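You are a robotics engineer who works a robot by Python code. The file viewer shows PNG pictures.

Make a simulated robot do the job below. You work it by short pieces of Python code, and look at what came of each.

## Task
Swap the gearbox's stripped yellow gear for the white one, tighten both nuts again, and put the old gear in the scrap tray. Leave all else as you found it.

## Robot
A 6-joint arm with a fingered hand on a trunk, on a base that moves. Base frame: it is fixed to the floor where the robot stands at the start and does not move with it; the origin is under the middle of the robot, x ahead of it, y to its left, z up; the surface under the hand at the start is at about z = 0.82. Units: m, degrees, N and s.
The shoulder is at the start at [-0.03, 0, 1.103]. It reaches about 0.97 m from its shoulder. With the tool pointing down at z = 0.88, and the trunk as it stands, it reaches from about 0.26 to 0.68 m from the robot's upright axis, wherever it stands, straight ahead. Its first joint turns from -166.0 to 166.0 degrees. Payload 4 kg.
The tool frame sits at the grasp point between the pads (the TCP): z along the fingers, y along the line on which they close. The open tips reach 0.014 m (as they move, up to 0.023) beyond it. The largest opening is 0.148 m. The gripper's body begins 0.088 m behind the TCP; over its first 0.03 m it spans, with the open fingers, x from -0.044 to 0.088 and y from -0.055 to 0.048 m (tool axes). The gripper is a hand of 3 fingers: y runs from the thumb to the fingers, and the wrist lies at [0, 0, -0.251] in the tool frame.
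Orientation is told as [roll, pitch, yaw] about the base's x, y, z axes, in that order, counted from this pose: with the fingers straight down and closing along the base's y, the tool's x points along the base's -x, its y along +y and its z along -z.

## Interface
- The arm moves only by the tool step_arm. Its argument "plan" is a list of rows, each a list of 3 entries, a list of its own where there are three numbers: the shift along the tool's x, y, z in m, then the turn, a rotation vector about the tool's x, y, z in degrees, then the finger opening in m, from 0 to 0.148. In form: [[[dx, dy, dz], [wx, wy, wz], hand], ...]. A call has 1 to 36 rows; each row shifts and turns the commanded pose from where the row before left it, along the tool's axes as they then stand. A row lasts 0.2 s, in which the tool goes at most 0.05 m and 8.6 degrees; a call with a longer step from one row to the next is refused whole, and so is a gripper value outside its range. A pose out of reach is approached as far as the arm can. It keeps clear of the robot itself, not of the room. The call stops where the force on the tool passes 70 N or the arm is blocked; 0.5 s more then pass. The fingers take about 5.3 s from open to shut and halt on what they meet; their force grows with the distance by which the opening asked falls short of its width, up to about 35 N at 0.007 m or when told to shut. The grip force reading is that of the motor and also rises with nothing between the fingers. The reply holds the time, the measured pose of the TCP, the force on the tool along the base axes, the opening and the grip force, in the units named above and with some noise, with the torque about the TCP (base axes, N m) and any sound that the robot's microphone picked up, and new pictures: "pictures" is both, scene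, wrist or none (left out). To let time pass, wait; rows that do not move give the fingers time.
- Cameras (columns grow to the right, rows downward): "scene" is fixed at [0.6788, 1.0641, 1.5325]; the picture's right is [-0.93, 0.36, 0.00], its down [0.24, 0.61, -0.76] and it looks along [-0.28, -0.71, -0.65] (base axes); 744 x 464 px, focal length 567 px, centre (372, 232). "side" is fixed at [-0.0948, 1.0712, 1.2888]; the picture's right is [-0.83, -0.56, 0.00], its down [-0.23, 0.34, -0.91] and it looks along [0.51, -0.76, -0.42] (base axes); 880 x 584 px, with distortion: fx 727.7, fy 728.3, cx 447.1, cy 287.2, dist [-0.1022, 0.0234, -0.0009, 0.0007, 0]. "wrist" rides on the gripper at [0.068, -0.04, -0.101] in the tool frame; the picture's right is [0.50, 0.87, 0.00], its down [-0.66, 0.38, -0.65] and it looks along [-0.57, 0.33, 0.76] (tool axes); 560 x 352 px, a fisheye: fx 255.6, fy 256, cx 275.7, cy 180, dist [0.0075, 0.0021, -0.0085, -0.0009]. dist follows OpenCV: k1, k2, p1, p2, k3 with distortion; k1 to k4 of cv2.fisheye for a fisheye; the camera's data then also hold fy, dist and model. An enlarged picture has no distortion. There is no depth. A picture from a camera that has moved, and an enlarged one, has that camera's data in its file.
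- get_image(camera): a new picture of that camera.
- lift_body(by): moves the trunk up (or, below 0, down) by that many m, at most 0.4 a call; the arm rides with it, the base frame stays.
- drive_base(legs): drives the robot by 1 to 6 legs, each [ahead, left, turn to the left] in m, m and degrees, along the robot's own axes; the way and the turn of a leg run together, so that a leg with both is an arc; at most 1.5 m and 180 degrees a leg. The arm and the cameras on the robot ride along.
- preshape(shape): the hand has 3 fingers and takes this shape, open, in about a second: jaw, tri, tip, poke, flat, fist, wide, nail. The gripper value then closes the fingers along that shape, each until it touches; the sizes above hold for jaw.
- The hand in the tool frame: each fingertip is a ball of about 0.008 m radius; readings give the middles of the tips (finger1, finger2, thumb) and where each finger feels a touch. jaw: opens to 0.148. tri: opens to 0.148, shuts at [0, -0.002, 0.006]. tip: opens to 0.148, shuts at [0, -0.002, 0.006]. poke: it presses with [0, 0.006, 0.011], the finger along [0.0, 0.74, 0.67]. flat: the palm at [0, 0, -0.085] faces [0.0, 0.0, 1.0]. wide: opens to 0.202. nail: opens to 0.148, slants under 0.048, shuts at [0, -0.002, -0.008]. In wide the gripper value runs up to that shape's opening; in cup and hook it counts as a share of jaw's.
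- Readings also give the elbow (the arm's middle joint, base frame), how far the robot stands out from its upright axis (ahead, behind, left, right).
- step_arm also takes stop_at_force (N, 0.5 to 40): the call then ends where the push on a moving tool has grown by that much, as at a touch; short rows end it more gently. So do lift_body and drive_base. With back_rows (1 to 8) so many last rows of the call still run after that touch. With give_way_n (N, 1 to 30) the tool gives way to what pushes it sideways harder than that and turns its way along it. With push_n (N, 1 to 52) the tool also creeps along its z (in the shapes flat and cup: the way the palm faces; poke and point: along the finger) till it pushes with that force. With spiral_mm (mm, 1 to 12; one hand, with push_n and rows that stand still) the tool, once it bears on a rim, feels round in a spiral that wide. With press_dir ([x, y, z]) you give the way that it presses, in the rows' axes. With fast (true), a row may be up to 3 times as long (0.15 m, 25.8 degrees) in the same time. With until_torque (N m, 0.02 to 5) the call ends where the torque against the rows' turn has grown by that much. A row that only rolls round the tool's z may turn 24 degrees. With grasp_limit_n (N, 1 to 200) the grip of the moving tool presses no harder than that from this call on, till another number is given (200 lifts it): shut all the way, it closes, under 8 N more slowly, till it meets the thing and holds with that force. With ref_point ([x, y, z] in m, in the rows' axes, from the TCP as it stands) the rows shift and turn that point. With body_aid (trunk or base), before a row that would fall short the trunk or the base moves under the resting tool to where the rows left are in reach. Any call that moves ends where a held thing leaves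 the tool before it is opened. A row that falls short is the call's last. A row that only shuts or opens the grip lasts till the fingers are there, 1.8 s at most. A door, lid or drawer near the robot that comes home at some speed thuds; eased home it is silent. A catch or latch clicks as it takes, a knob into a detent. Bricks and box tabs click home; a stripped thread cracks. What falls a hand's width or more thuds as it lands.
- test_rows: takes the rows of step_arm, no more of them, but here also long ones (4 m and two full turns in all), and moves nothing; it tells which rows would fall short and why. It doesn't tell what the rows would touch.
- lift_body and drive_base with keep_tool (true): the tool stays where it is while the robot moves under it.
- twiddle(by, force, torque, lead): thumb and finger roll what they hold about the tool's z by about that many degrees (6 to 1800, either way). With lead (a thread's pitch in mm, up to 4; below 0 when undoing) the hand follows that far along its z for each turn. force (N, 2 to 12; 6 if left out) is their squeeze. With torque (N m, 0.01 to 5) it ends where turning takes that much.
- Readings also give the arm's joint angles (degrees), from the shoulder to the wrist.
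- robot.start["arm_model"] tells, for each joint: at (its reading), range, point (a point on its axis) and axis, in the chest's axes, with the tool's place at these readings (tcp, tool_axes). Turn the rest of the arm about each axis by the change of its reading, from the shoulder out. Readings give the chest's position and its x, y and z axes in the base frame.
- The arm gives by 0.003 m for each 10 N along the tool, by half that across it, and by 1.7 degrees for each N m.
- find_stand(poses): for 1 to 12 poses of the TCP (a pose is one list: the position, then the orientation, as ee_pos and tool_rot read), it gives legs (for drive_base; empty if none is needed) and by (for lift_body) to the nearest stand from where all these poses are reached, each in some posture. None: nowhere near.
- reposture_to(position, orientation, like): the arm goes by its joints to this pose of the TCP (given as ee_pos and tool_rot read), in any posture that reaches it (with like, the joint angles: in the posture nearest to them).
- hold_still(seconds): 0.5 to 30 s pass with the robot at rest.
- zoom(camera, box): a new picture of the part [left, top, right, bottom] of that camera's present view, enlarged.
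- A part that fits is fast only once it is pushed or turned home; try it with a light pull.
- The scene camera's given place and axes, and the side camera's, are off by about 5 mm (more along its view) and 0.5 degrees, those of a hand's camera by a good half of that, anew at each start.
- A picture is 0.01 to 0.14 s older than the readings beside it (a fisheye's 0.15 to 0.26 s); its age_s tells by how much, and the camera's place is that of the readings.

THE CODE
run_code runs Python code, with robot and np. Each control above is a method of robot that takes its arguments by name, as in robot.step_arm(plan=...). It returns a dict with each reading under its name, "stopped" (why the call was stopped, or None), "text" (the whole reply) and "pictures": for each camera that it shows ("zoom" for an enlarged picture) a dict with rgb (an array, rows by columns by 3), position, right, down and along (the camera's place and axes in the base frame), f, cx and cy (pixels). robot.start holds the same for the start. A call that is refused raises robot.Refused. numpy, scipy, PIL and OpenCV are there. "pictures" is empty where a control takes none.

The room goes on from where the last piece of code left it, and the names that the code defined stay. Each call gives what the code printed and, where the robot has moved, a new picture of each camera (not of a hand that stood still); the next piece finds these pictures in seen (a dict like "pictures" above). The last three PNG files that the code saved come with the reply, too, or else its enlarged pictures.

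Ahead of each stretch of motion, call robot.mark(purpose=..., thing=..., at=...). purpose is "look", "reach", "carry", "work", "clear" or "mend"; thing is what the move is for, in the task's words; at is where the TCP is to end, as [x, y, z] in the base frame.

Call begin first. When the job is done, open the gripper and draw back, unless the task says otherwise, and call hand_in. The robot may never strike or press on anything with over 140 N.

Request:
begin()

```text
The code runs in /workdir/runs/start0.
time_s: 0.0
ee_pos: [0.4656, 0.1106, 1.0006]
tool_rot: [0.1, -0.1, -0.1]
wrist_force: [0.3, -0.1, -0.1]
moment: [-0.04, 0.01, 0.06]
opening: 0.1476
grasp_force: 0.1
shape: jaw
fingertips: [[0.0717, 0.0418, 0.0058], [-0.0714, 0.0412, 0.0063], [-0.0008, -0.0824, 0.0063]]
joint angles: [-13.3, 18.5, 0.0, 98.3, -2.4, 54.7, -75.5]
elbow: [0.17, 0.0387, 1.4205]
trunk travel left (down, up): [-0.255, 0.062]
robot x, y, heading: [-0.0002, 0.0038, 0.1]
stands out: [0.549, 0.29, 0.359, 0.26]
chest position: [-0.0592, 0.0008, 1.1073]
chest axes: [[0.9886, 0.0, -0.1508], [0.0, 1.0, 0.0], [0.1508, 0.0, 0.9886]]
at 0 s; pictures: scene, wrist, side
```

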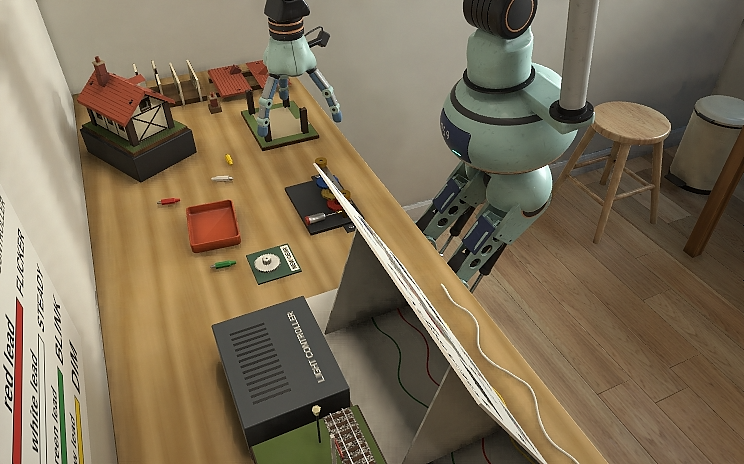

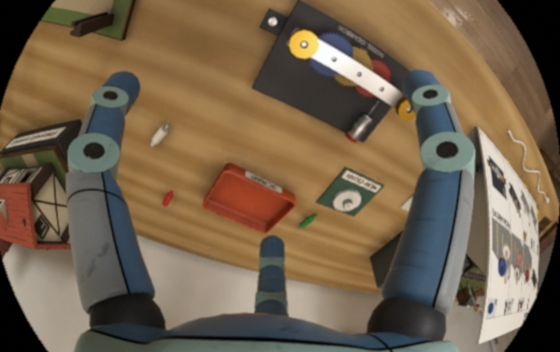

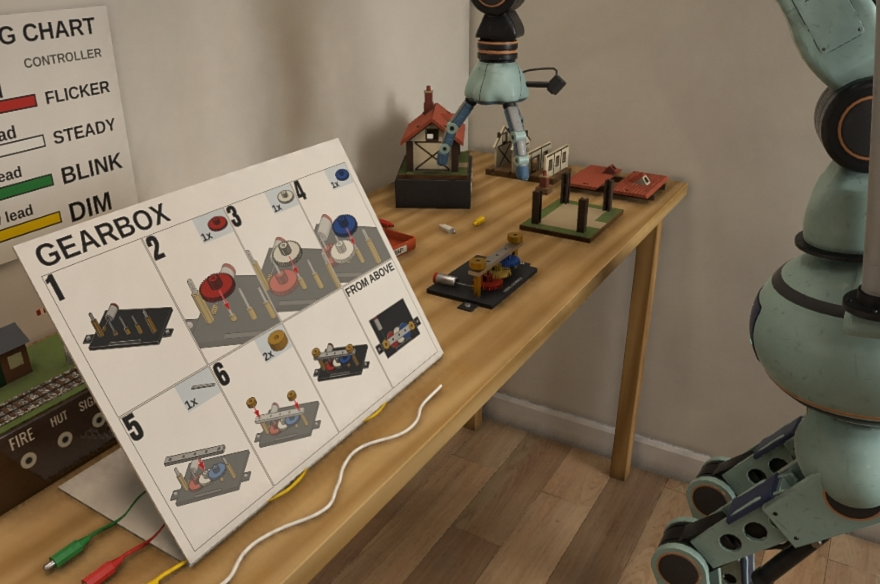

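```python
from PIL import Image
import cv2
print(robot.start.keys())
print(robot.start['arm_model'])
def Z(cam, box, name):
    r = robot.zoom(camera=cam, box=box)
    p = r['pictures']['zoom']
    Image.fromarray(p['rgb']).save(name)
    return p
z1=Z('side',[410,210,560,325],'z1.png')
z2=Z('side',[150,150,450,400],'z2.png')
z3=Z('wrist',[230,0,450,160],'z3.png')
for z in (z1,z2,z3): print({k:(v if k!='rgb' else v.shape) for k,v in z.items()})
```

```text
dict_keys(['stopped', 'text', 'time_s', 'ee_pos', 'tool_rot', 'wrist_force', 'moment', 'opening', 'grasp_force', 'shape', 'fingertips', 'joint angles', 'elbow', 'trunk travel left (down, up)', 'robot x, y, heading', 'stands out', 'chest position', 'chest axes', 'pictures', 'arm_model'])
{'at': [-13.29, 18.54, 0.0, 98.3, -2.43, 54.74, -75.45], 'range': [[-164.0, 164.0], [-84.0, 118.0], [0.0, 0.0], [2.0, 147.0], [-164.0, 164.0], [-115.0, 115.0], [-172.0, 172.0]], 'point': [[0.03, 0.0, -0.1675], [0.03, 0.0, 0.0], [0.0648, 0.0082, 0.1065], [0.1809, 0.0356, 0.3429], [0.2937, 0.0623, 0.3269], [0.4978, 0.1104, 0.2208], [0.5083, 0.1104, 0.1516]], 'axis': [[0.0, 0.0, -1.0], [-0.2298, 0.9732, 0.0], [0.0, 0.0, 0.0], [-0.2298, 0.9732, 0.0], [0.8684, 0.205, -0.4515], [-0.2482, 0.968, -0.0379], [0.1508, 0.0, -0.9886]], 'slides': [False, False, False, False, False, False, False], 'tcp': [0.5355, 0.1104, -0.027], 'tool_axes': [[-0.9886, 0.0001, -0.1508], [0.0001, 1.0, 0.0], [0.1508, 0.0, -0.9886]]}
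{'position': array([-0.0948,  1.0712,  1.2888]), 'right': array([-0.8305, -0.557 ,  0.    ]), 'down': array([-0.2314,  0.345 , -0.9096]), 'along': array([ 0.5066, -0.7555, -0.4154]), 'f': 3663.7, 'cx': 248.4, 'cy': 389.4, 'age_s': 0.065, 'rgb': (580, 880, 3)}
{'position': array([-0.0948,  1.0712,  1.2888]), 'right': array([-0.8305, -0.557 ,  0.    ]), 'down': array([-0.2314,  0.345 , -0.9096]), 'along': array([ 0.5066, -0.7555, -0.4154]), 'f': 1655.7, 'cx': 781.9, 'cy': 318.2, 'age_s': 0.065, 'rgb': (580, 880, 3)}
{'position': array([0.3974, 0.0715, 1.1033]), 'right': array([-0.5003,  0.8659, -0.0013]), 'down': array([0.6547, 0.3794, 0.6537]), 'along': array([ 0.5665,  0.3263, -0.7567]), 'f': 447.3, 'cx': 97.1, 'cy': 536.1, 'age_s': 0.225, 'rgb': (560, 560, 3)}
at 0 s; pictures: z1.png, z2.png, z3.png
```

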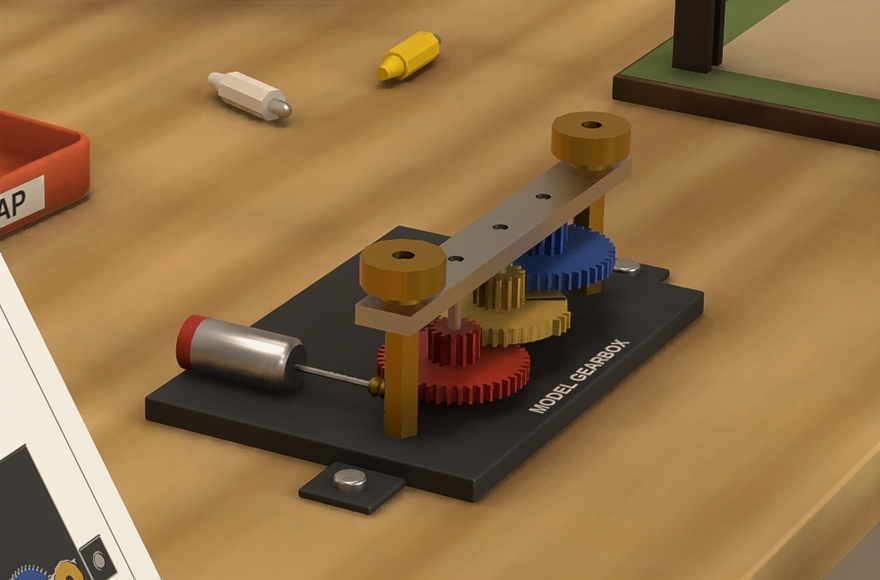

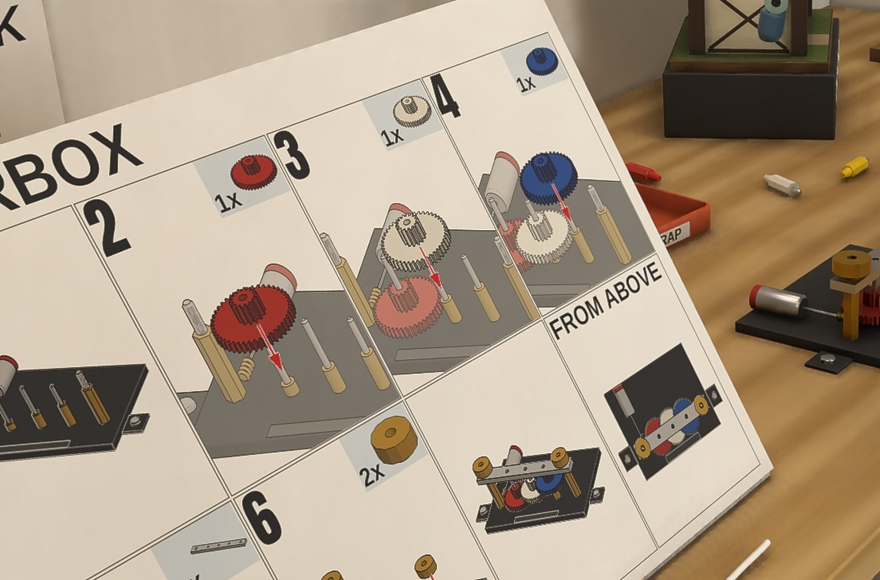

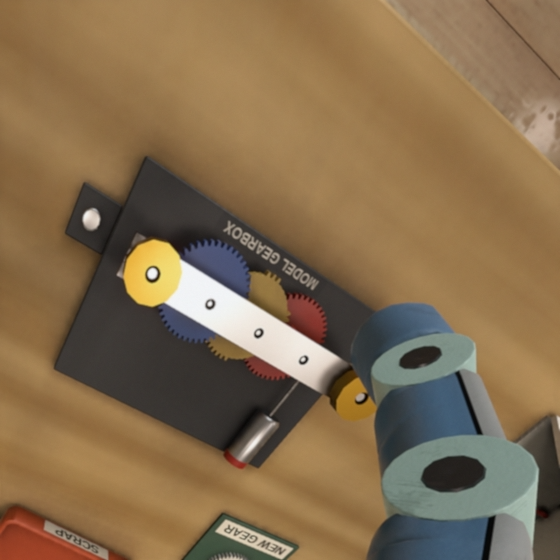

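```python
z4=Z('side',[100,320,360,520],'z4.png')
z5=Z('scene',[235,225,315,295],'z5.png')
z6=Z('scene',[270,140,380,245],'z6.png')
for z in (z4,z5,z6): print({k:(v if k!='rgb' else v.shape) for k,v in z.items()})
```

```text
{'position': array([-0.0948,  1.0712,  1.2888]), 'right': array([-0.8305, -0.557 ,  0.    ]), 'down': array([-0.2314,  0.345 , -0.9096]), 'along': array([ 0.5066, -0.7555, -0.4154]), 'f': 2026.9, 'cx': 1062.5, 'cy': -91.5, 'age_s': 0.065, 'rgb': (580, 880, 3)}
{'position': array([0.6788, 1.0641, 1.5325]), 'right': array([-0.9314,  0.3639,  0.    ]), 'down': array([ 0.237 ,  0.6065, -0.7589]), 'along': array([-0.2762, -0.7069, -0.6512]), 'f': 3759.2, 'cx': 1015.0, 'cy': 46.4, 'age_s': 0.091, 'rgb': (464, 744, 3)}
{'position': array([0.6788, 1.0641, 1.5325]), 'right': array([-0.9314,  0.3639,  0.    ]), 'down': array([ 0.237 ,  0.6065, -0.7589]), 'along': array([-0.2762, -0.7069, -0.6512]), 'f': 2506.1, 'cx': 579.7, 'cy': 406.6, 'age_s': 0.091, 'rgb': (464, 744, 3)}
at 0 s; pictures: z4.png, z5.png, z6.png
```

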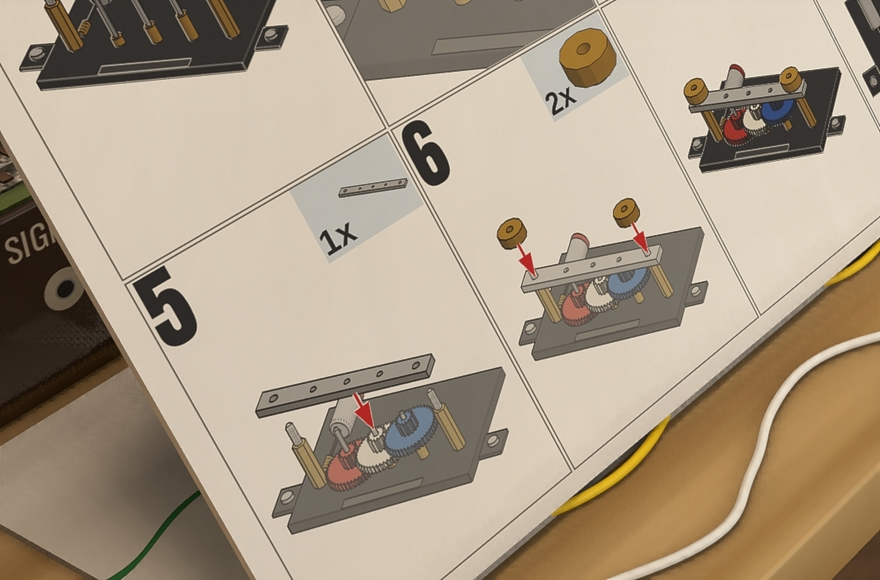

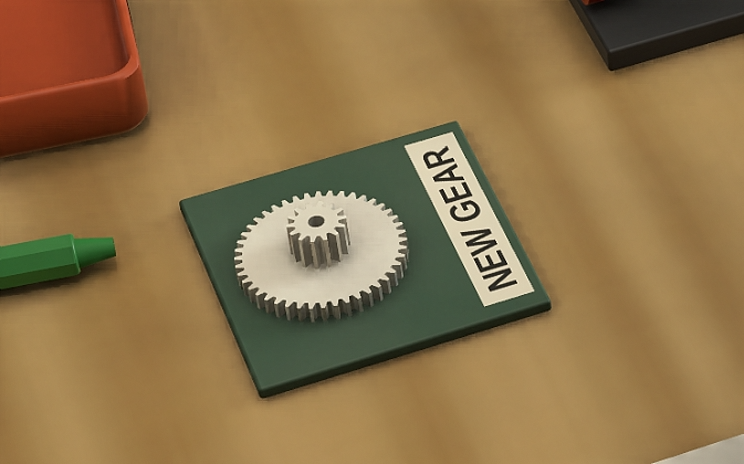

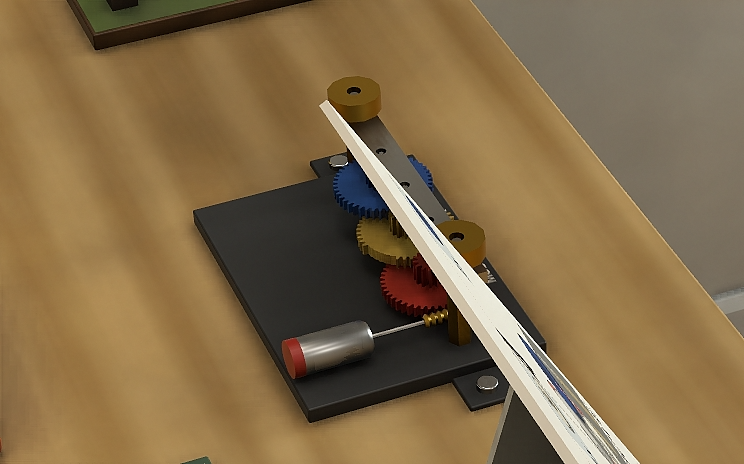

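```python
from scipy.spatial.transform import Rotation as Rot
np.set_printoptions(precision=4, suppress=True, linewidth=150)
def ray(p,u,v):
    if 'dist' in p and p.get('dist') is not None:
        K=np.array([[p['f'],0,p['cx']],[0,p.get('fy',p['f']),p['cy']],[0,0,1.]])
        pt=np.array([[[u,v]]],float)
        if 'fish' in str(p.get('model','')):
            x,y=cv2.fisheye.undistortPoints(pt,K,np.array(p['dist'],float))[0,0]
        else:
            x,y=cv2.undistortPoints(pt,K,np.array(p['dist'],float))[0,0]
    else:
        x=(u-p['cx'])/p['f']; y=(v-p['cy'])/p['f']
    d=np.array(p['along'])+x*np.array(p['right'])+y*np.array(p['down'])
    return np.array(p['position'],float), d/np.linalg.norm(d)
def tri(*obs):
    A=np.zeros((3,3));b=np.zeros(3);rs=[]
    for p,u,v in obs:
        o,d=ray(p,u,v);M=np.eye(3)-np.outer(d,d);A+=M;b+=M@o;rs.append((o,M))
    X=np.linalg.solve(A,b)
    return X,[round(float(np.linalg.norm(M@(X-o))*1000),1) for o,M in rs]
def onz(p,u,v,z):
    o,d=ray(p,u,v);return o+d*(z-o[2])/d[2]
pts={
'nutA':[(z1,591.5,124.5),(z3,152.5,274),(z6,353.5,90)],
'nutB':[(z1,403,255),(z3,361,398),(z6,457,236.5)],
'hBlue':[(z1,543,196.5),(z3,210.5,304),(z6,380.5,151)],
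'hYel':[(z1,500.5,227),(z3,258.5,333),(z6,405,184)],
'hRed':[(z1,456,258.5),(z3,303.5,360)],
'screwA':[(z1,627,264),(z3,91.5,218),(z6,338,160)],
'screwB':[(z1,350,476),(z6,487,382)],
'c1':[(z1,400,226),(z3,55,368),(z6,194,210)],
'c2':[(z1,146,399),(z3,259,468),(z6,308,411)],
'c3':[(z1,704,292),(z3,147,156)],
'c4':[(z1,474,481),(z6,546,343)],
}
for k,o in pts.items():
    print(k,*tri(*o), [tri(o[i],o[j])[0] for i in range(len(o)) for j in range(i)] if len(o)>2 else '')
print({k:(v if k!='rgb' else v.shape) for k,v in robot.start['pictures']['wrist'].items()})
z7=Z('wrist',[300,150,400,230],'z7.png')
z8=Z('wrist',[130,100,330,260],'z8.png')
z9=Z('wrist',[270,10,430,130],'z9.png')
```

```text
nutA [0.4198 0.1116 0.8853] [1.0, 0.8, 0.6] [array([0.4197, 0.1114, 0.8858]), array([0.4194, 0.1109, 0.8849]), array([0.4202, 0.1121, 0.885 ])]
nutB [0.4125 0.2356 0.8848] [0.8, 0.7, 0.9] [array([0.4128, 0.2349, 0.8853]), array([0.412 , 0.2361, 0.885 ]), array([0.4127, 0.2361, 0.8842])]
hBlue [0.4179 0.1448 0.8721] [1.1, 0.6, 0.7] [array([0.4178, 0.1446, 0.8727]), array([0.4177, 0.1441, 0.8717]), array([0.4183, 0.1453, 0.8716])]
hYel [0.416  0.1737 0.8721] [0.9, 0.8, 0.7] [array([0.4162, 0.1733, 0.8726]), array([0.4156, 0.1736, 0.872 ]), array([0.4164, 0.1742, 0.8717])]
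hRed [0.4145 0.2022 0.8726] [0.7, 0.7] 
screwA [0.4212 0.0813 0.8266] [1.5, 0.7, 1.0] [array([0.4207, 0.0814, 0.8276]), array([0.4211, 0.0796, 0.8257]), array([0.4218, 0.0818, 0.8261])]
screwB [0.4105 0.266  0.8264] [1.0, 1.0] 
c1 [0.4977 0.0989 0.8288] [1.5, 0.6, 1.1] [array([0.4969, 0.0991, 0.83  ]), array([0.4979, 0.097 , 0.8278]), array([0.4984, 0.0995, 0.8282])]
c2 [0.4891 0.258  0.828 ] [1.4, 0.5, 1.3] [array([0.4884, 0.2575, 0.829 ]), array([0.4893, 0.2566, 0.827 ]), array([0.4897, 0.2589, 0.8274])]
c3 [0.387  0.0921 0.8293] [0.9, 0.9] 
c4 [0.3775 0.2518 0.828 ] [1.1, 1.1] 
{'position': array([0.3974, 0.0715, 1.1033]), 'right': array([-0.5003,  0.8659, -0.0013]), 'down': array([0.6547, 0.3794, 0.6537]), 'along': array([ 0.5665,  0.3263, -0.7567]), 'f': 255.6, 'cx': 275.7, 'cy': 180.0, 'fy': 256.0, 'dist': array([ 0.0075,  0.0021, -0.0085, -0.0009]), 'model': 'fisheye', 'age_s': 0.225, 'rgb': (352, 560, 3)}
at 0 s; pictures: z7.png, z8.png, z9.png
```

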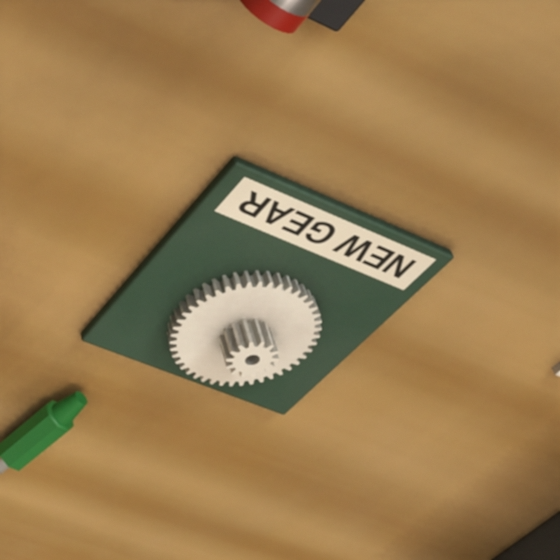

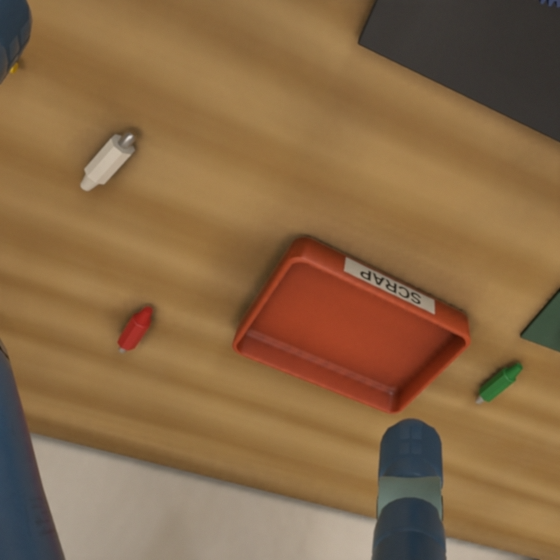

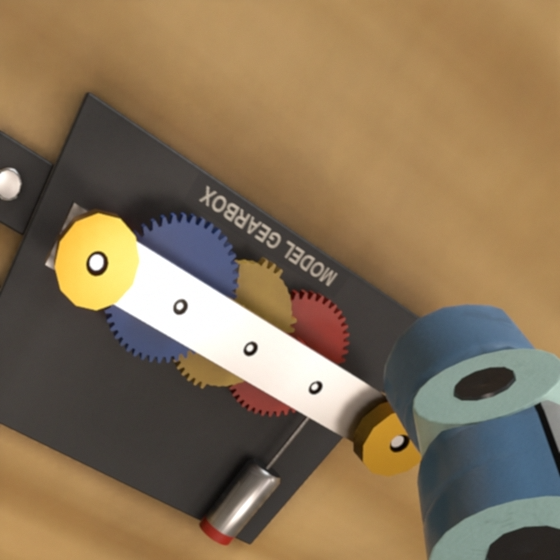

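```python
print('white top',tri((z5,316.5,221),(z7,252,359.5)))
print('card', [tri(a,b) for a,b in [((z5,180,202),(z7,82,337)),((z5,457,122),(z7,236,160)),((z5,551,303),(z7,453,257)),((z5,261,391),(z7,284,413))]])
sc=robot.start['pictures']['scene']; sd=robot.start['pictures']['side']; wr=robot.start['pictures']['wrist']
print('tray',[tri(a,b) for a,b in [((sc,186,208),(z8,233,345)),((sc,231,199),(z8,299,253)),((sc,241,238),(z8,470,340)),((sc,191,248),(z8,395,412))]])
print('sheet top', tri((sc,314,164),(sd,338,139),(wr,478,345)), tri((sc,314,164),(sd,338,139)))
print('sheet bottom', onz(sd,443,355,0.82), onz(wr,476,128,0.82))
for n,(u,v) in dict(white=(222,179),yel=(229,159),red=(168,202),green=(223,265)).items(): print(n,onz(sc,u,v,0.825))
print('frame',[onz(sc,u,v,0.825) for u,v in [(241,112),(263,150),(319,137),(293,102)]])
za=Z('side',[458,245,508,300],'za.png')
zb=Z('side',[485,225,535,280],'zb.png')
zc=Z('scene',[305,150,350,215],'zc.png')
```

```text
white top (array([0.5856, 0.3101, 0.8389]), [0.1, 0.1])
card [(array([0.6165, 0.2715, 0.8227]), [0.5, 0.5]), (array([0.5369, 0.2669, 0.8228]), [0.0, 0.0]), (array([0.5326, 0.3468, 0.8228]), [0.3, 0.3]), (array([0.6119, 0.3512, 0.8228]), [0.3, 0.3])]
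tray [(array([0.6991, 0.1131, 0.8396]), [1.9, 1.9]), (array([0.611 , 0.1193, 0.842 ]), [2.0, 2.0]), (array([0.6189, 0.2364, 0.8388]), [2.3, 2.3]), (array([0.7075, 0.2313, 0.8374]), [0.1, 0.1])]
sheet top (array([0.5109, 0.4109, 1.0857]), [1.1, 1.3, 1.9]) (array([0.511 , 0.4097, 1.0841]), [0.4, 0.4])
sheet bottom [0.3642 0.3962 0.82  ] [0.3637 0.4075 0.82  ]
white [0.6154 0.0157 0.825 ]
yel [ 0.587  -0.0565  0.825 ]
red [0.7324 0.0569 0.825 ]
green [0.6608 0.2835 0.825 ]
frame [array([ 0.5184, -0.2616,  0.825 ]), array([ 0.507 , -0.0655,  0.825 ]), array([ 0.3698, -0.0733,  0.825 ]), array([ 0.3811, -0.2652,  0.825 ])]
at 0 s; pictures: za.png, zb.png, zc.png
```

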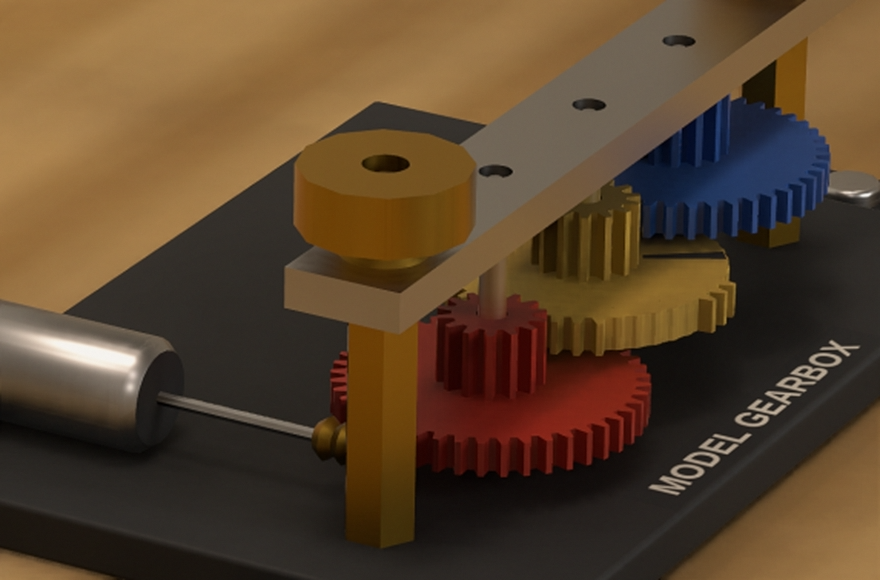

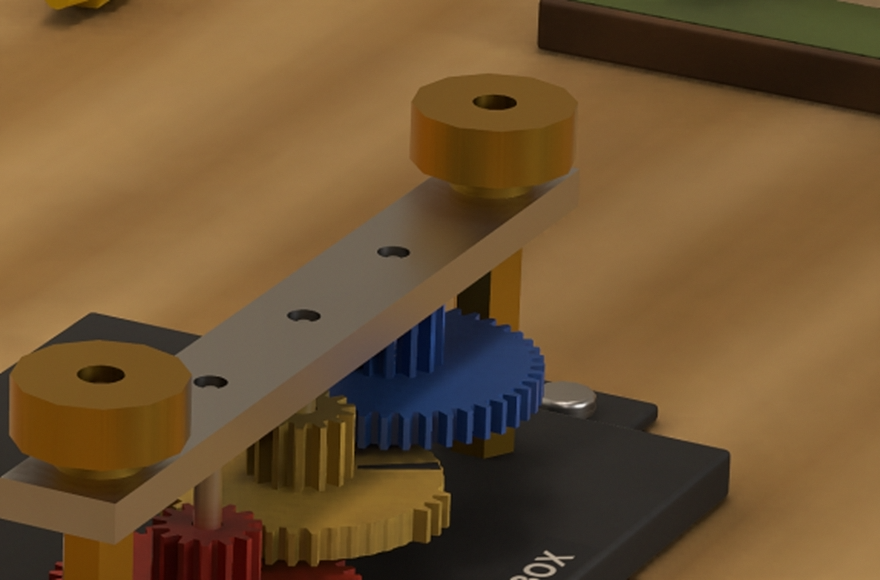

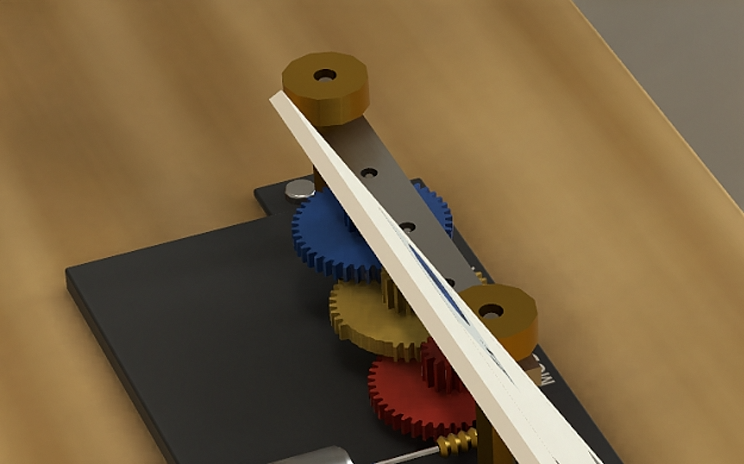

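```python
def proj(p,X):
    d=np.array(X,float)-p['position']
    c=np.array([d@p['right'],d@p['down'],d@p['along']])
    return np.array([p['cx']+p['f']*c[0]/c[2],p['cy']+p['f']*c[1]/c[2]]),c[2]
nB=onz(za,385.5,163,0.885); print(nB)
uv,dep=proj(za,nB); s=dep/za['f']; print('mm/px',s*1000,'nut dia',182*s,'hole',48*s)
vz=(proj(za,nB-[0,0,0.01])[0]-uv)/10; print('px per mm down',vz)
print('nut h',(261-198)/vz[1],'bridge t',(334-293)/vz[1])
for n,(u,v) in dict(b1=(285,266),b2=(399,293)).items(): print(n,onz(za,u,v,0.872))
print(onz(zb,578,172,0.872), onz(zb,494,102,0.885))
hr=onz(za,495.5,171,0.872);hy=onz(za,589,104,0.872);hb=onz(za,679,40.5,0.872);print(hr,hy,hb)
print('red pinion top',0.872-(315-171)/vz[1]*1.03/1000,'red wheel top',0.872-(381-171)/vz[1]*1.03/1000, 'wheel t',(474-438)/vz[1], 'pinion dia',113*s*1.03,'wheel dia',320*s*1.03,'shaft',26*s*1.03,'hole',34*s*1.03)
print('yel pinion top',0.872-(198-104)/vz[1]*1.05/1000)
print('blue wheel top',0.872-(150-40.5)/vz[1]*1.07/1000)
uv,dep=proj(z5,[0.5856,0.3101,0.8389]); s5=dep/z5['f']; print('white dia',175*s5,'pinion',62*s5,'hole',16*s5)
```

```text
[0.4126 0.2343 0.885 ]
mm/px 0.13769849161515865 nut dia 0.025061125473958876 hole 0.006609527597527616
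px per mm down [-0.1273  6.6903]
nut h 9.416668956299677 bridge t 6.128308368385505
b1 [0.4209 0.2467 0.872 ]
b2 [0.4029 0.246  0.872 ]
[0.4109 0.0985 0.872 ] [0.4197 0.1099 0.885 ]
[0.4144 0.2012 0.872 ] [0.4162 0.1719 0.872 ] [0.4177 0.1429 0.872 ]
red pinion top 0.8498304708000259 red wheel top 0.8396694365833711 wheel t 5.380953689314102 pinion dia 0.01602672743908832 wheel dia 0.0453854228363563 shaft 0.0036875656054539494 hole 0.0048222011763628565
yel pinion top 0.8572472186351305
blue wheel top 0.8544872378053198
white dia 0.0470373837518621 pinion 0.016664673100659718 hole 0.00430056080017025
at 0 s; pictures: none, as the robot has not moved
```

```python
R0=np.diag([-1.,1,-1])
def Rof(rpy): return Rot.from_euler('xyz',rpy,degrees=True).as_matrix()@R0
S={'p':np.array(robot.start['ee_pos'],float),'R':Rof(robot.start['tool_rot']),'o':0.148,'last':robot.start}
LOG=[]
def show(r,full=False):
    S['last']=r; LOG.append(r)
    if full: print(r['text']); return
    skip=('text','pictures','joint angles','elbow','trunk travel left (down, up)','robot x, y, heading','stands out','chest position','chest axes','shape')
    print({k:v for k,v in r.items() if k not in skip})
def sync(r=None):
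    r=r or S['last']; S['p']=np.array(r['ee_pos'],float); S['R']=Rof(r['tool_rot'])
def rows_from(poses):
    p,R=S['p'].copy(),S['R'].copy(); rows=[]
    for q,Q,o in poses:
        rows.append([(R.T@(q-p)).tolist(),Rot.from_matrix(R.T@Q).as_rotvec(degrees=True).tolist(),float(o)])
        p,R=q,Q
    return rows
def run(poses,full=False,**kw):
    r=robot.step_arm(plan=rows_from(poses),**kw)
    S['p'],S['R'],S['o']=np.array(poses[-1][0]),poses[-1][1],poses[-1][2]
    show(r,full)
    if r['stopped']: sync(r)
    return r
def path(wps,yaw=None,o=None,n=None,v=0.03,blend=0.02,ospan=(0,1),rspan=(0,1),rpy=None):
    P=[S['p']]+[np.array(w,float) for w in wps]
    pts=[P[0]]
    for i in range(1,len(P)-1):
        a,b,c=P[i-1],P[i],P[i+1]
        la,lc=np.linalg.norm(b-a),np.linalg.norm(c-b)
        s=b-(b-a)/la*min(blend,la*0.5); e=b+(c-b)/lc*min(blend,lc*0.5)
        for t in np.linspace(0,1,12): pts.append((1-t)**2*s+2*t*(1-t)*b+t*t*e)
    pts.append(P[-1]); pts=np.array(pts)
    L=np.r_[0,np.cumsum(np.linalg.norm(np.diff(pts,axis=0),axis=1)+1e-12)]
    R1=Rof(rpy) if rpy is not None else (S['R'] if yaw is None else Rof([0,0,yaw]))
    rv=Rot.from_matrix(S['R'].T@R1).as_rotvec()
    o1=S['o'] if o is None else o
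    if n is None: n=int(max(2,np.ceil(1.5*L[-1]/v),np.ceil(1.5*np.degrees(np.linalg.norm(rv))/8/(rspan[1]-rspan[0])),np.ceil(abs(o1-S['o'])/0.0056)))
    out=[]
    for k in range(1,n+1):
        t=k/n; u=3*t*t-2*t**3
        q=np.array([np.interp(u*L[-1],L,pts[:,j]) for j in range(3)])
        tr=np.clip((t-rspan[0])/(rspan[1]-rspan[0]),0,1); ur=3*tr*tr-2*tr**3
        out.append((q,S['R']@Rot.from_rotvec(rv*ur).as_matrix(), o1 if t>ospan[0] else S['o']))
    return out
def tipsW(r=None):
    r=r or S['last']; return np.array(r['ee_pos'])+np.array(r['fingertips'])@Rof(r['tool_rot']).T
def projraw(cam,X):
    p=robot.start['pictures'][cam]; return proj(p,X)[0]
def ZZ(cam,X,half,name):
    u,v=projraw(cam,X); return Z(cam,[int(u-half*1.5),int(v-half),int(u+half*1.5),int(v+half)],name)
YAW=33.3
NA=np.array([0.4198,0.1116]); NB=np.array([0.4125,0.2356])
robot.mark(purpose='reach',thing='first nut',at=[*NA,0.887])
show(robot.preshape(shape='tip'),True)
r=run(path([[*NA,0.95],[*NA,0.912]],yaw=YAW,o=0.042,n=19),True)
print(tipsW())
w1=Z('wrist',[176,80,376,280],'w1.png')
s1=ZZ('side',[*NA,0.90],40,'s1.png')
c1=ZZ('scene',[*NA,0.90],39,'c1.png')
```

```text
time_s: 0.9
ee_pos: [0.4656, 0.1107, 1.0006]
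tool_rot: [0.1, -0.1, -0.1]
wrist_force: [0.3, 0.7, 1.1]
moment: [0.0, -0.02, -0.04]
opening: 0.1476
grasp_force: 0.1
shape: tip
fingertips: [[0.0717, 0.0418, 0.0058], [-0.0714, 0.0412, 0.0063], [-0.0008, -0.0824, 0.0063]]
joint angles: [-13.3, 18.5, 0.0, 98.3, -2.4, 54.7, -75.5]
elbow: [0.17, 0.0387, 1.4205]
trunk travel left (down, up): [-0.255, 0.062]
robot x, y, heading: [-0.0002, 0.0038, 0.1]
stands out: [0.549, 0.29, 0.359, 0.26]
chest position: [-0.0592, 0.0008, 1.1073]
chest axes: [[0.9886, 0.0, -0.1508], [0.0, 1.0, 0.0], [0.1508, 0.0, 0.9886]]
time_s: 4.9
ee_pos: [0.4204, 0.1111, 0.9108]
tool_rot: [0.0, 0.0, 33.2]
wrist_force: [0.4, 1.0, -0.2]
moment: [-0.02, 0.0, -0.02]
opening: 0.0412
grasp_force: 0.0
shape: tip
fingertips: [[0.026, 0.0128, 0.0058], [-0.0243, 0.0141, 0.0063], [0.0003, -0.0291, 0.0059]]
joint angles: [-14.3, 21.4, 0.0, 111.8, -3.5, 38.6, -106.4]
elbow: [0.187, 0.0433, 1.4093]
joints allow a turn about the tool's z of: [280.0, -60.0]
trunk travel left (down, up): [-0.255, 0.062]
robot x, y, heading: [-0.0002, 0.0038, 0.1]
stands out: [0.477, 0.29, 0.359, 0.26]
chest position: [-0.0591, 0.0008, 1.1073]
chest axes: [[0.9886, 0.0, -0.1508], [0.0, 1.0, 0.0], [0.1508, 0.0, 0.9886]]
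[[0.3916 0.1076 0.905 ]
 [0.433  0.1362 0.9045]
 [0.4361 0.0866 0.9049]]
at 5 s; pictures: scene, wrist, side, w1.png, s1.png, c1.png
```

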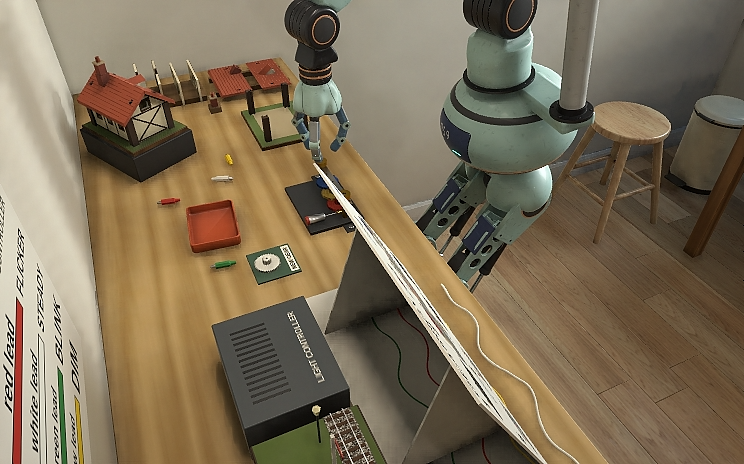

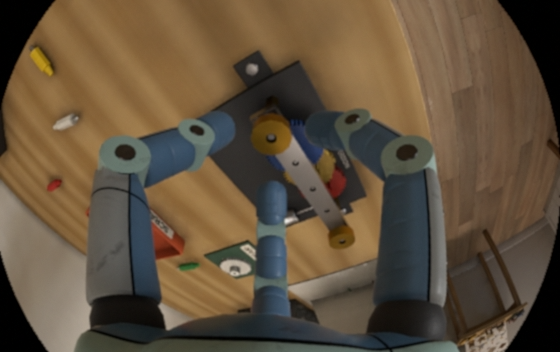

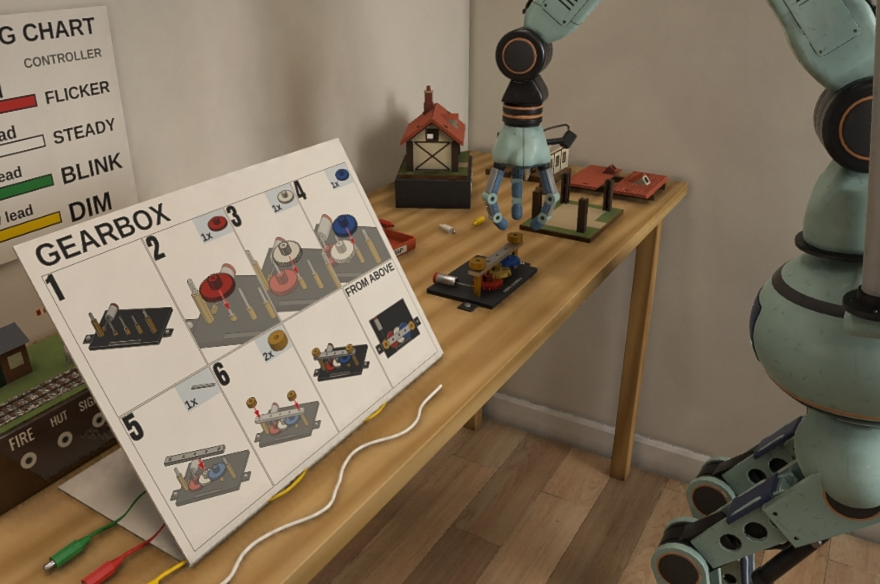

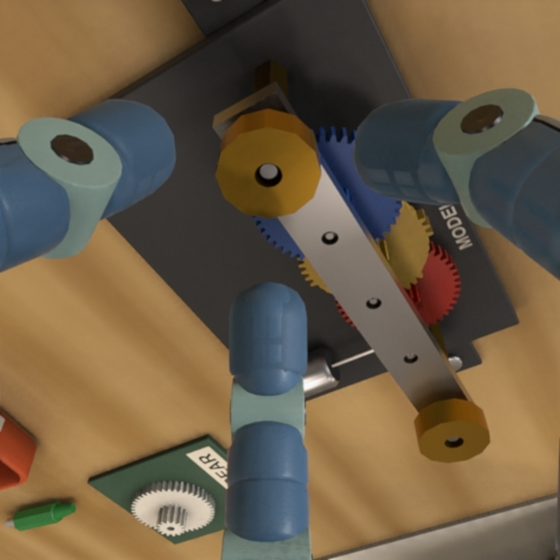

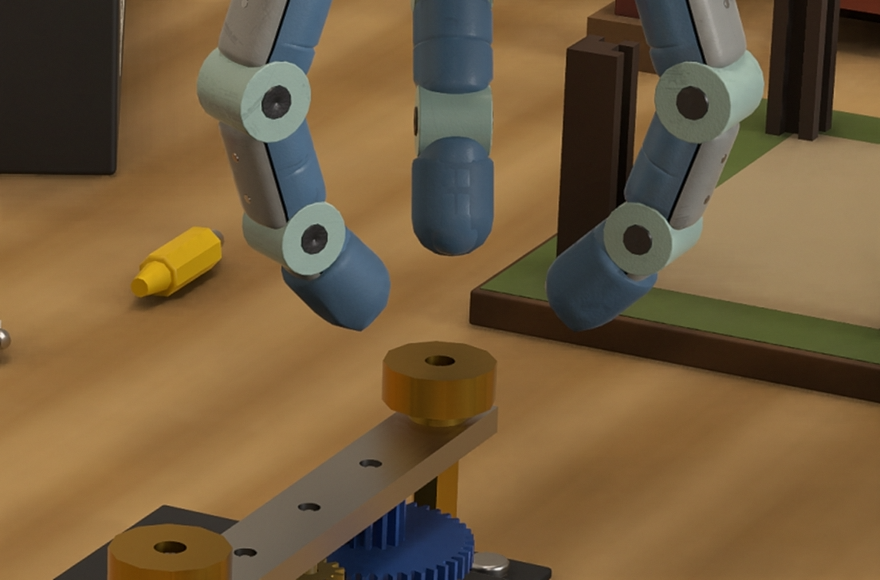

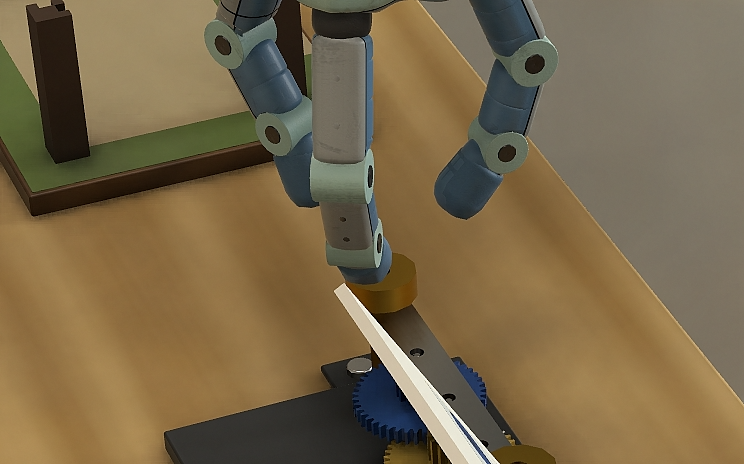

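```python
def overlay(p,name,balls=(),pts=(),circles=(),scale=1):
    im=cv2.resize(p['rgb'],None,fx=scale,fy=scale,interpolation=cv2.INTER_CUBIC).copy()
    f=lambda uv:(int(round(((uv[0]+.5)*scale-.5)*16)),int(round(((uv[1]+.5)*scale-.5)*16)))
    for X in balls:
        uv,d=proj(p,X); cv2.circle(im,f(uv),int(0.008*p['f']/d*scale*16),(255,0,0),1,cv2.LINE_AA,4); cv2.circle(im,f(uv),24,(255,0,0),-1,cv2.LINE_AA,4)
    for X in pts:
        uv,d=proj(p,X); cv2.circle(im,f(uv),28,(0,255,0),-1,cv2.LINE_AA,4)
    for X,rad in circles:
        a=np.linspace(0,2*np.pi,60); q=np.array([f(proj(p,np.array(X)+rad*np.array([np.cos(t),np.sin(t),0]))[0]) for t in a],np.int32)
        cv2.polylines(im,[q],True,(0,255,0),1,cv2.LINE_AA,4)
    Image.fromarray(im).save(name)
T=tipsW()
for p,n in ((w1,'w1o.png'),(s1,'s1o.png'),(c1,'c1o.png')): overlay(p,n,T,[[*NA,0.885],[*NB,0.885]],[([*NA,0.885],0.0125)])
print({k:(v if k!='rgb' else v.shape) for k,v in w1.items()})
print(tri((w1,268.5,175),(z3,152.5,274)),tri((w1,453.5,442),(z3,361,398)),tri((w1,330,238),(z3,210.5,304)),tri((w1,373.5,303),(z3,258.5,333)),tri((w1,171,521),(z7,252,359.5)))
```

```text
{'position': array([0.3837, 0.0408, 1.0137]), 'right': array([-0.8924,  0.4512,  0.0011]), 'down': array([0.3422, 0.6752, 0.6535]), 'along': array([ 0.2942,  0.5836, -0.7569]), 'f': 643.3, 'cx': 279.0, 'cy': 279.8, 'age_s': 0.234, 'rgb': (560, 560, 3)}
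(array([0.4215, 0.1121, 0.8823]), [0.8, 0.8]) (array([0.4142, 0.2388, 0.8802]), [0.7, 0.7]) (array([0.4196, 0.1461, 0.8679]), [0.8, 0.8]) (array([0.418 , 0.1757, 0.8673]), [0.8, 0.8]) (array([0.5972, 0.3248, 0.8226]), [0.1, 0.1])
at 5 s; pictures: w1o.png, s1o.png, c1o.png
```

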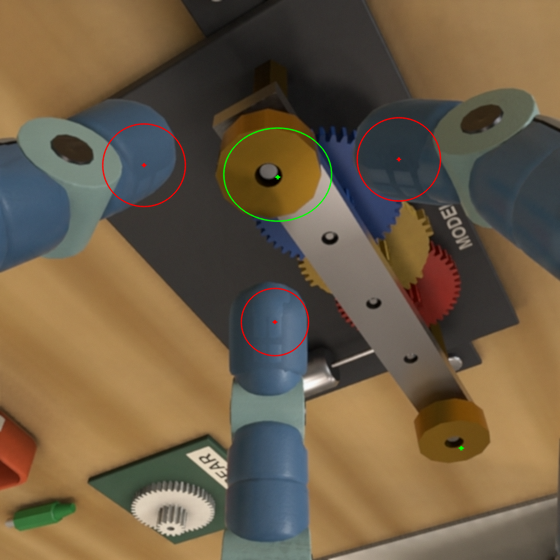

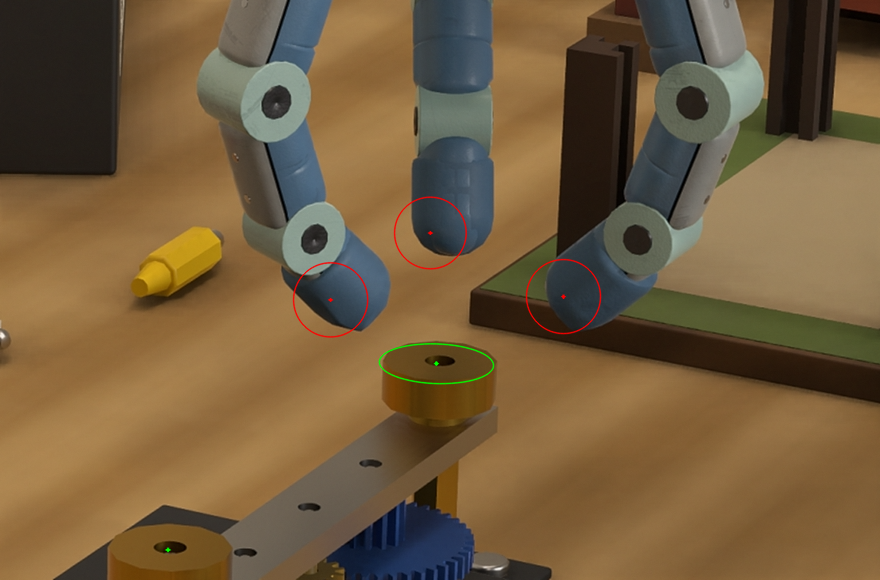

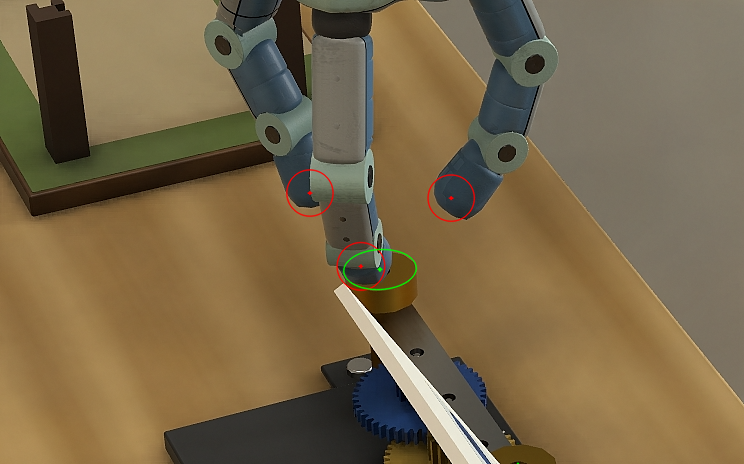

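```python
from scipy.optimize import least_squares
r1=S['last']; wraw1=seen['wrist']
for p,c in ((z1,'side'),(za,'side'),(zb,'side'),(s1,'side'),(sd,'side'),(z5,'scene'),(z6,'scene'),(zc,'scene'),(c1,'scene'),(sc,'scene'),(z3,'wrist'),(z7,'wrist'),(z8,'wrist'),(z9,'wrist'),(w1,'wrist'),(wr,'wrist'),(wraw1,'wrist')): p['cam']=c
def Z(cam, box, name=None):
    r = robot.zoom(camera=cam, box=box)
    p = r['pictures']['zoom']; p['cam']=cam
    if name: Image.fromarray(p['rgb']).save(name)
    return p
CI={'side':0,'scene':1,'wrist':2}
def corr(p,C):
    c=C[CI[p['cam']]]; M=np.array([p['right'],p['down'],p['along']]).T
    M2=M@Rot.from_rotvec(c[3:]).as_matrix(); q=dict(p)
    q['position']=np.array(p['position'])+M@c[:3]; q['right'],q['down'],q['along']=M2.T
    return q
def nrm(p,u,v):
    o,d=ray(p,u,v); return np.array([d@p['right'],d@p['down']])/(d@p['along'])
def resid(p,xy,X,C):
    q=corr(p,C); d=X-q['position']; dep=d@q['along']
    return (np.array([d@q['right'],d@q['down']])-xy*dep)*1000
pts['nutA']+=[(w1,268.5,175)]; pts['nutB']+=[(w1,453.5,442)]; pts['hBlue']+=[(w1,330,238)]; pts['hYel']+=[(w1,373.5,303)]; pts['hRed']+=[(w1,410,358.5)]
pts['white']=[(z5,316.5,221),(z7,252,359.5),(w1,171,529)]
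pts['k1']=[(z5,180,202),(z7,82,337),(w1,89,482)]
pts['k2']=[(z5,457,122),(z7,236,160),(w1,209,437)]
pts['k3']=[(z5,551,303),(z7,453,257)]
pts['c4']+=[(w1,518,323)]
names=list(pts); OB=[(i,p,nrm(p,u,v)) for i,k in enumerate(names) for p,u,v in pts[k]]
# finger pins: (finger idx, joint 0 upper/1 lower, side(+1 ccw in tool frame), pic,u,v)
FP=[(1,0,-1,s1,276,102),(1,1,-1,s1,314,239),(0,0,1,s1,691,103),(0,1,1,s1,637,240),(2,1,0,s1,453,120),
    (2,0,-1,c1,223,45),(2,1,-1,c1,273,134),(0,0,1,c1,535,63),(0,1,1,c1,507,153),(1,0,-1,c1,370,176),(1,1,-1,c1,380,243),
    (2,1,1,w1,72,149),(0,1,-1,w1,482,119),(2,0,1,wraw1,125,152),(0,0,-1,wraw1,406,152)]
FP=[(a,b,c,p,nrm(p,u,v)) for a,b,c,p,u,v in FP]
AZ=np.radians([30,150,270]); ft=np.array(r1['fingertips']); P1=np.array(r1['ee_pos']); R1=Rof(r1['tool_rot'])
def pin(f,j,sd_,G):
    er=np.array([np.cos(AZ[f]),np.sin(AZ[f]),0]); et=np.array([-er[1],er[0],0])
    return P1+R1@(er*(G[j*3]+ (ft[f]@er-0.029)*(0.55,0.8)[j])+et*((ft[f]@et)*(0.55,0.8)[j]+sd_*G[j*3+2])+[0,0,G[j*3+1]])
EXTRA=[]
def fun(x):
    C=x[:18].reshape(3,6); G=x[18:24]; X=x[24:].reshape(-1,3); out=[]
    for i,p,xy in OB: out+=list(resid(p,xy,X[i],C)/(0.5 if p['cam']=='wrist' else 0.3))
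    for f,j,s_,p,xy in FP: out+=list(resid(p,xy,pin(f,j,s_,G),C)/0.4)
    for k,(a,b) in enumerate(((0.004,0.4),(0.004,0.4),(0.002,0.22))): out+=list(C[k,:3]/np.array([a,a,a*1.6]))+list(np.degrees(C[k,3:])/b)
    for n,ax,val,sg in EXTRA: out.append((X[names.index(n),ax]-val)/sg)
    return np.array(out)
x0=np.r_[np.zeros(18),0.052,-0.04,0.01,0.042,-0.008,0.008,np.concatenate([tri(*pts[k])[0] for k in names])]
sol=least_squares(fun,x0,x_scale=0.001,loss='soft_l1'); x=sol.x
C=x[:18].reshape(3,6); print(C[:,:3]*1000,np.degrees(C[:,3:]),x[18:24],np.sqrt(np.mean(sol.fun**2)))
cov=np.linalg.inv(sol.jac.T@sol.jac); sg=np.sqrt(np.diag(cov))[24:].reshape(-1,3)
for k,X,s_ in zip(names,x[24:].reshape(-1,3),sg): print(k,X,s_*1000)
print(np.round(sol.fun,1))
for p,n in ((w1,'w1o.png'),(s1,'s1o.png'),(c1,'c1o.png')): overlay(corr(p,C),n,T,x[24:].reshape(-1,3))
```

```text
[[ 1.3367 -1.6464 -8.4774]
 [-1.473   1.9212  0.2973]
 [ 0.5478  0.2993  1.4117]] [[-0.3477 -0.3351 -0.0817]
 [-0.1238  0.0062 -0.2581]
 [-0.1993 -0.0444 -0.161 ]] [ 0.0559 -0.0408  0.0095  0.0443 -0.0079  0.0078] 1.7875764250284252
nutA [0.4227 0.1138 0.8807] [0.3662 0.4417 2.5736]
nutB [0.415  0.2388 0.8811] [0.4804 0.7747 2.4369]
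hBlue [0.4207 0.1472 0.8676] [0.3825 0.5156 2.5456]
hYel [0.4187 0.1764 0.8678] [0.4139 0.5887 2.5111]
hRed [0.417  0.2056 0.8679] [0.4731 0.7124 2.4859]
screwA [0.4243 0.0829 0.8213] [0.446  0.6181 2.7428]
screwB [0.4133 0.2691 0.8225] [0.6004 1.0377 2.4944]
c1 [0.5013 0.1012 0.8236] [0.4933 0.6625 2.7573]
c2 [0.492  0.2614 0.8238] [0.6484 1.0215 2.5604]
c3 [0.3898 0.0939 0.8236] [0.5308 0.6411 2.692 ]
c4 [0.3802 0.2544 0.8238] [0.5971 0.9317 2.4872]
white [0.5881 0.3139 0.8364] [0.8519 1.3199 2.5806]
k1 [0.6193 0.2753 0.82  ] [0.8961 1.2528 2.6406]
k2 [0.5394 0.27   0.8196] [0.6929 1.0931 2.5861]
k3 [0.5348 0.3502 0.8202] [0.8262 1.405  2.5937]
[ 0.3 -0.1  0.1  0.6 -0.2  0.1  0.3 -0.3  0.8  0.2 -0.2  0.4 -0.2  0.3  0.1  0.6  0.1  0.1 -0.5  0.6  0.4 -0.1  0.  -0.   0.5 -0.2  0.   0.1 -0.5
  0.5  0.4  0.2  0.   0.1 -0.5  0.   0.4  0.3 -0.2  0.4 -0.5  0.5  0.4 -0.5  0.1 -0.1 -0.   0.2 -0.1 -0.1  0.4 -0.6 -0.3  0.  -0.6 -0.7 -1.  -0.6
  1.   0.2  0.5  0.  -0.   0.7 -0.1  0.4 -0.2 -0.3  0.2  0.2 -0.   0.   1.2 -0.5 -1.6  0.   0.1  0.   1.2 -0.1 -2.6 -0.2  0.   0.1  0.7 -0.8 -1.6
  0.3 -0.7 -0.   1.  -0.7 -0.7 -0.1 -0.2 -0.1  0.3 -0.2 -0.3 -0.7 -2.   6.6  3.3  1.5 -8.   4.4  1.6 -0.6 -1.3 -1.7  1.9 -0.3 -0.7 -0.9 -6.9 -9.7
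 -0.6  0.2 10.5  1.1  1.2 -0.7  0.3 -0.4 -1.3 -0.9 -0.8 -0.2 -0.4  0.5  0.  -0.3  0.  -0.6  0.3  0.1  0.4 -0.9 -0.2 -0.7]
at 5 s; pictures: w1o.png, s1o.png, c1o.png
```

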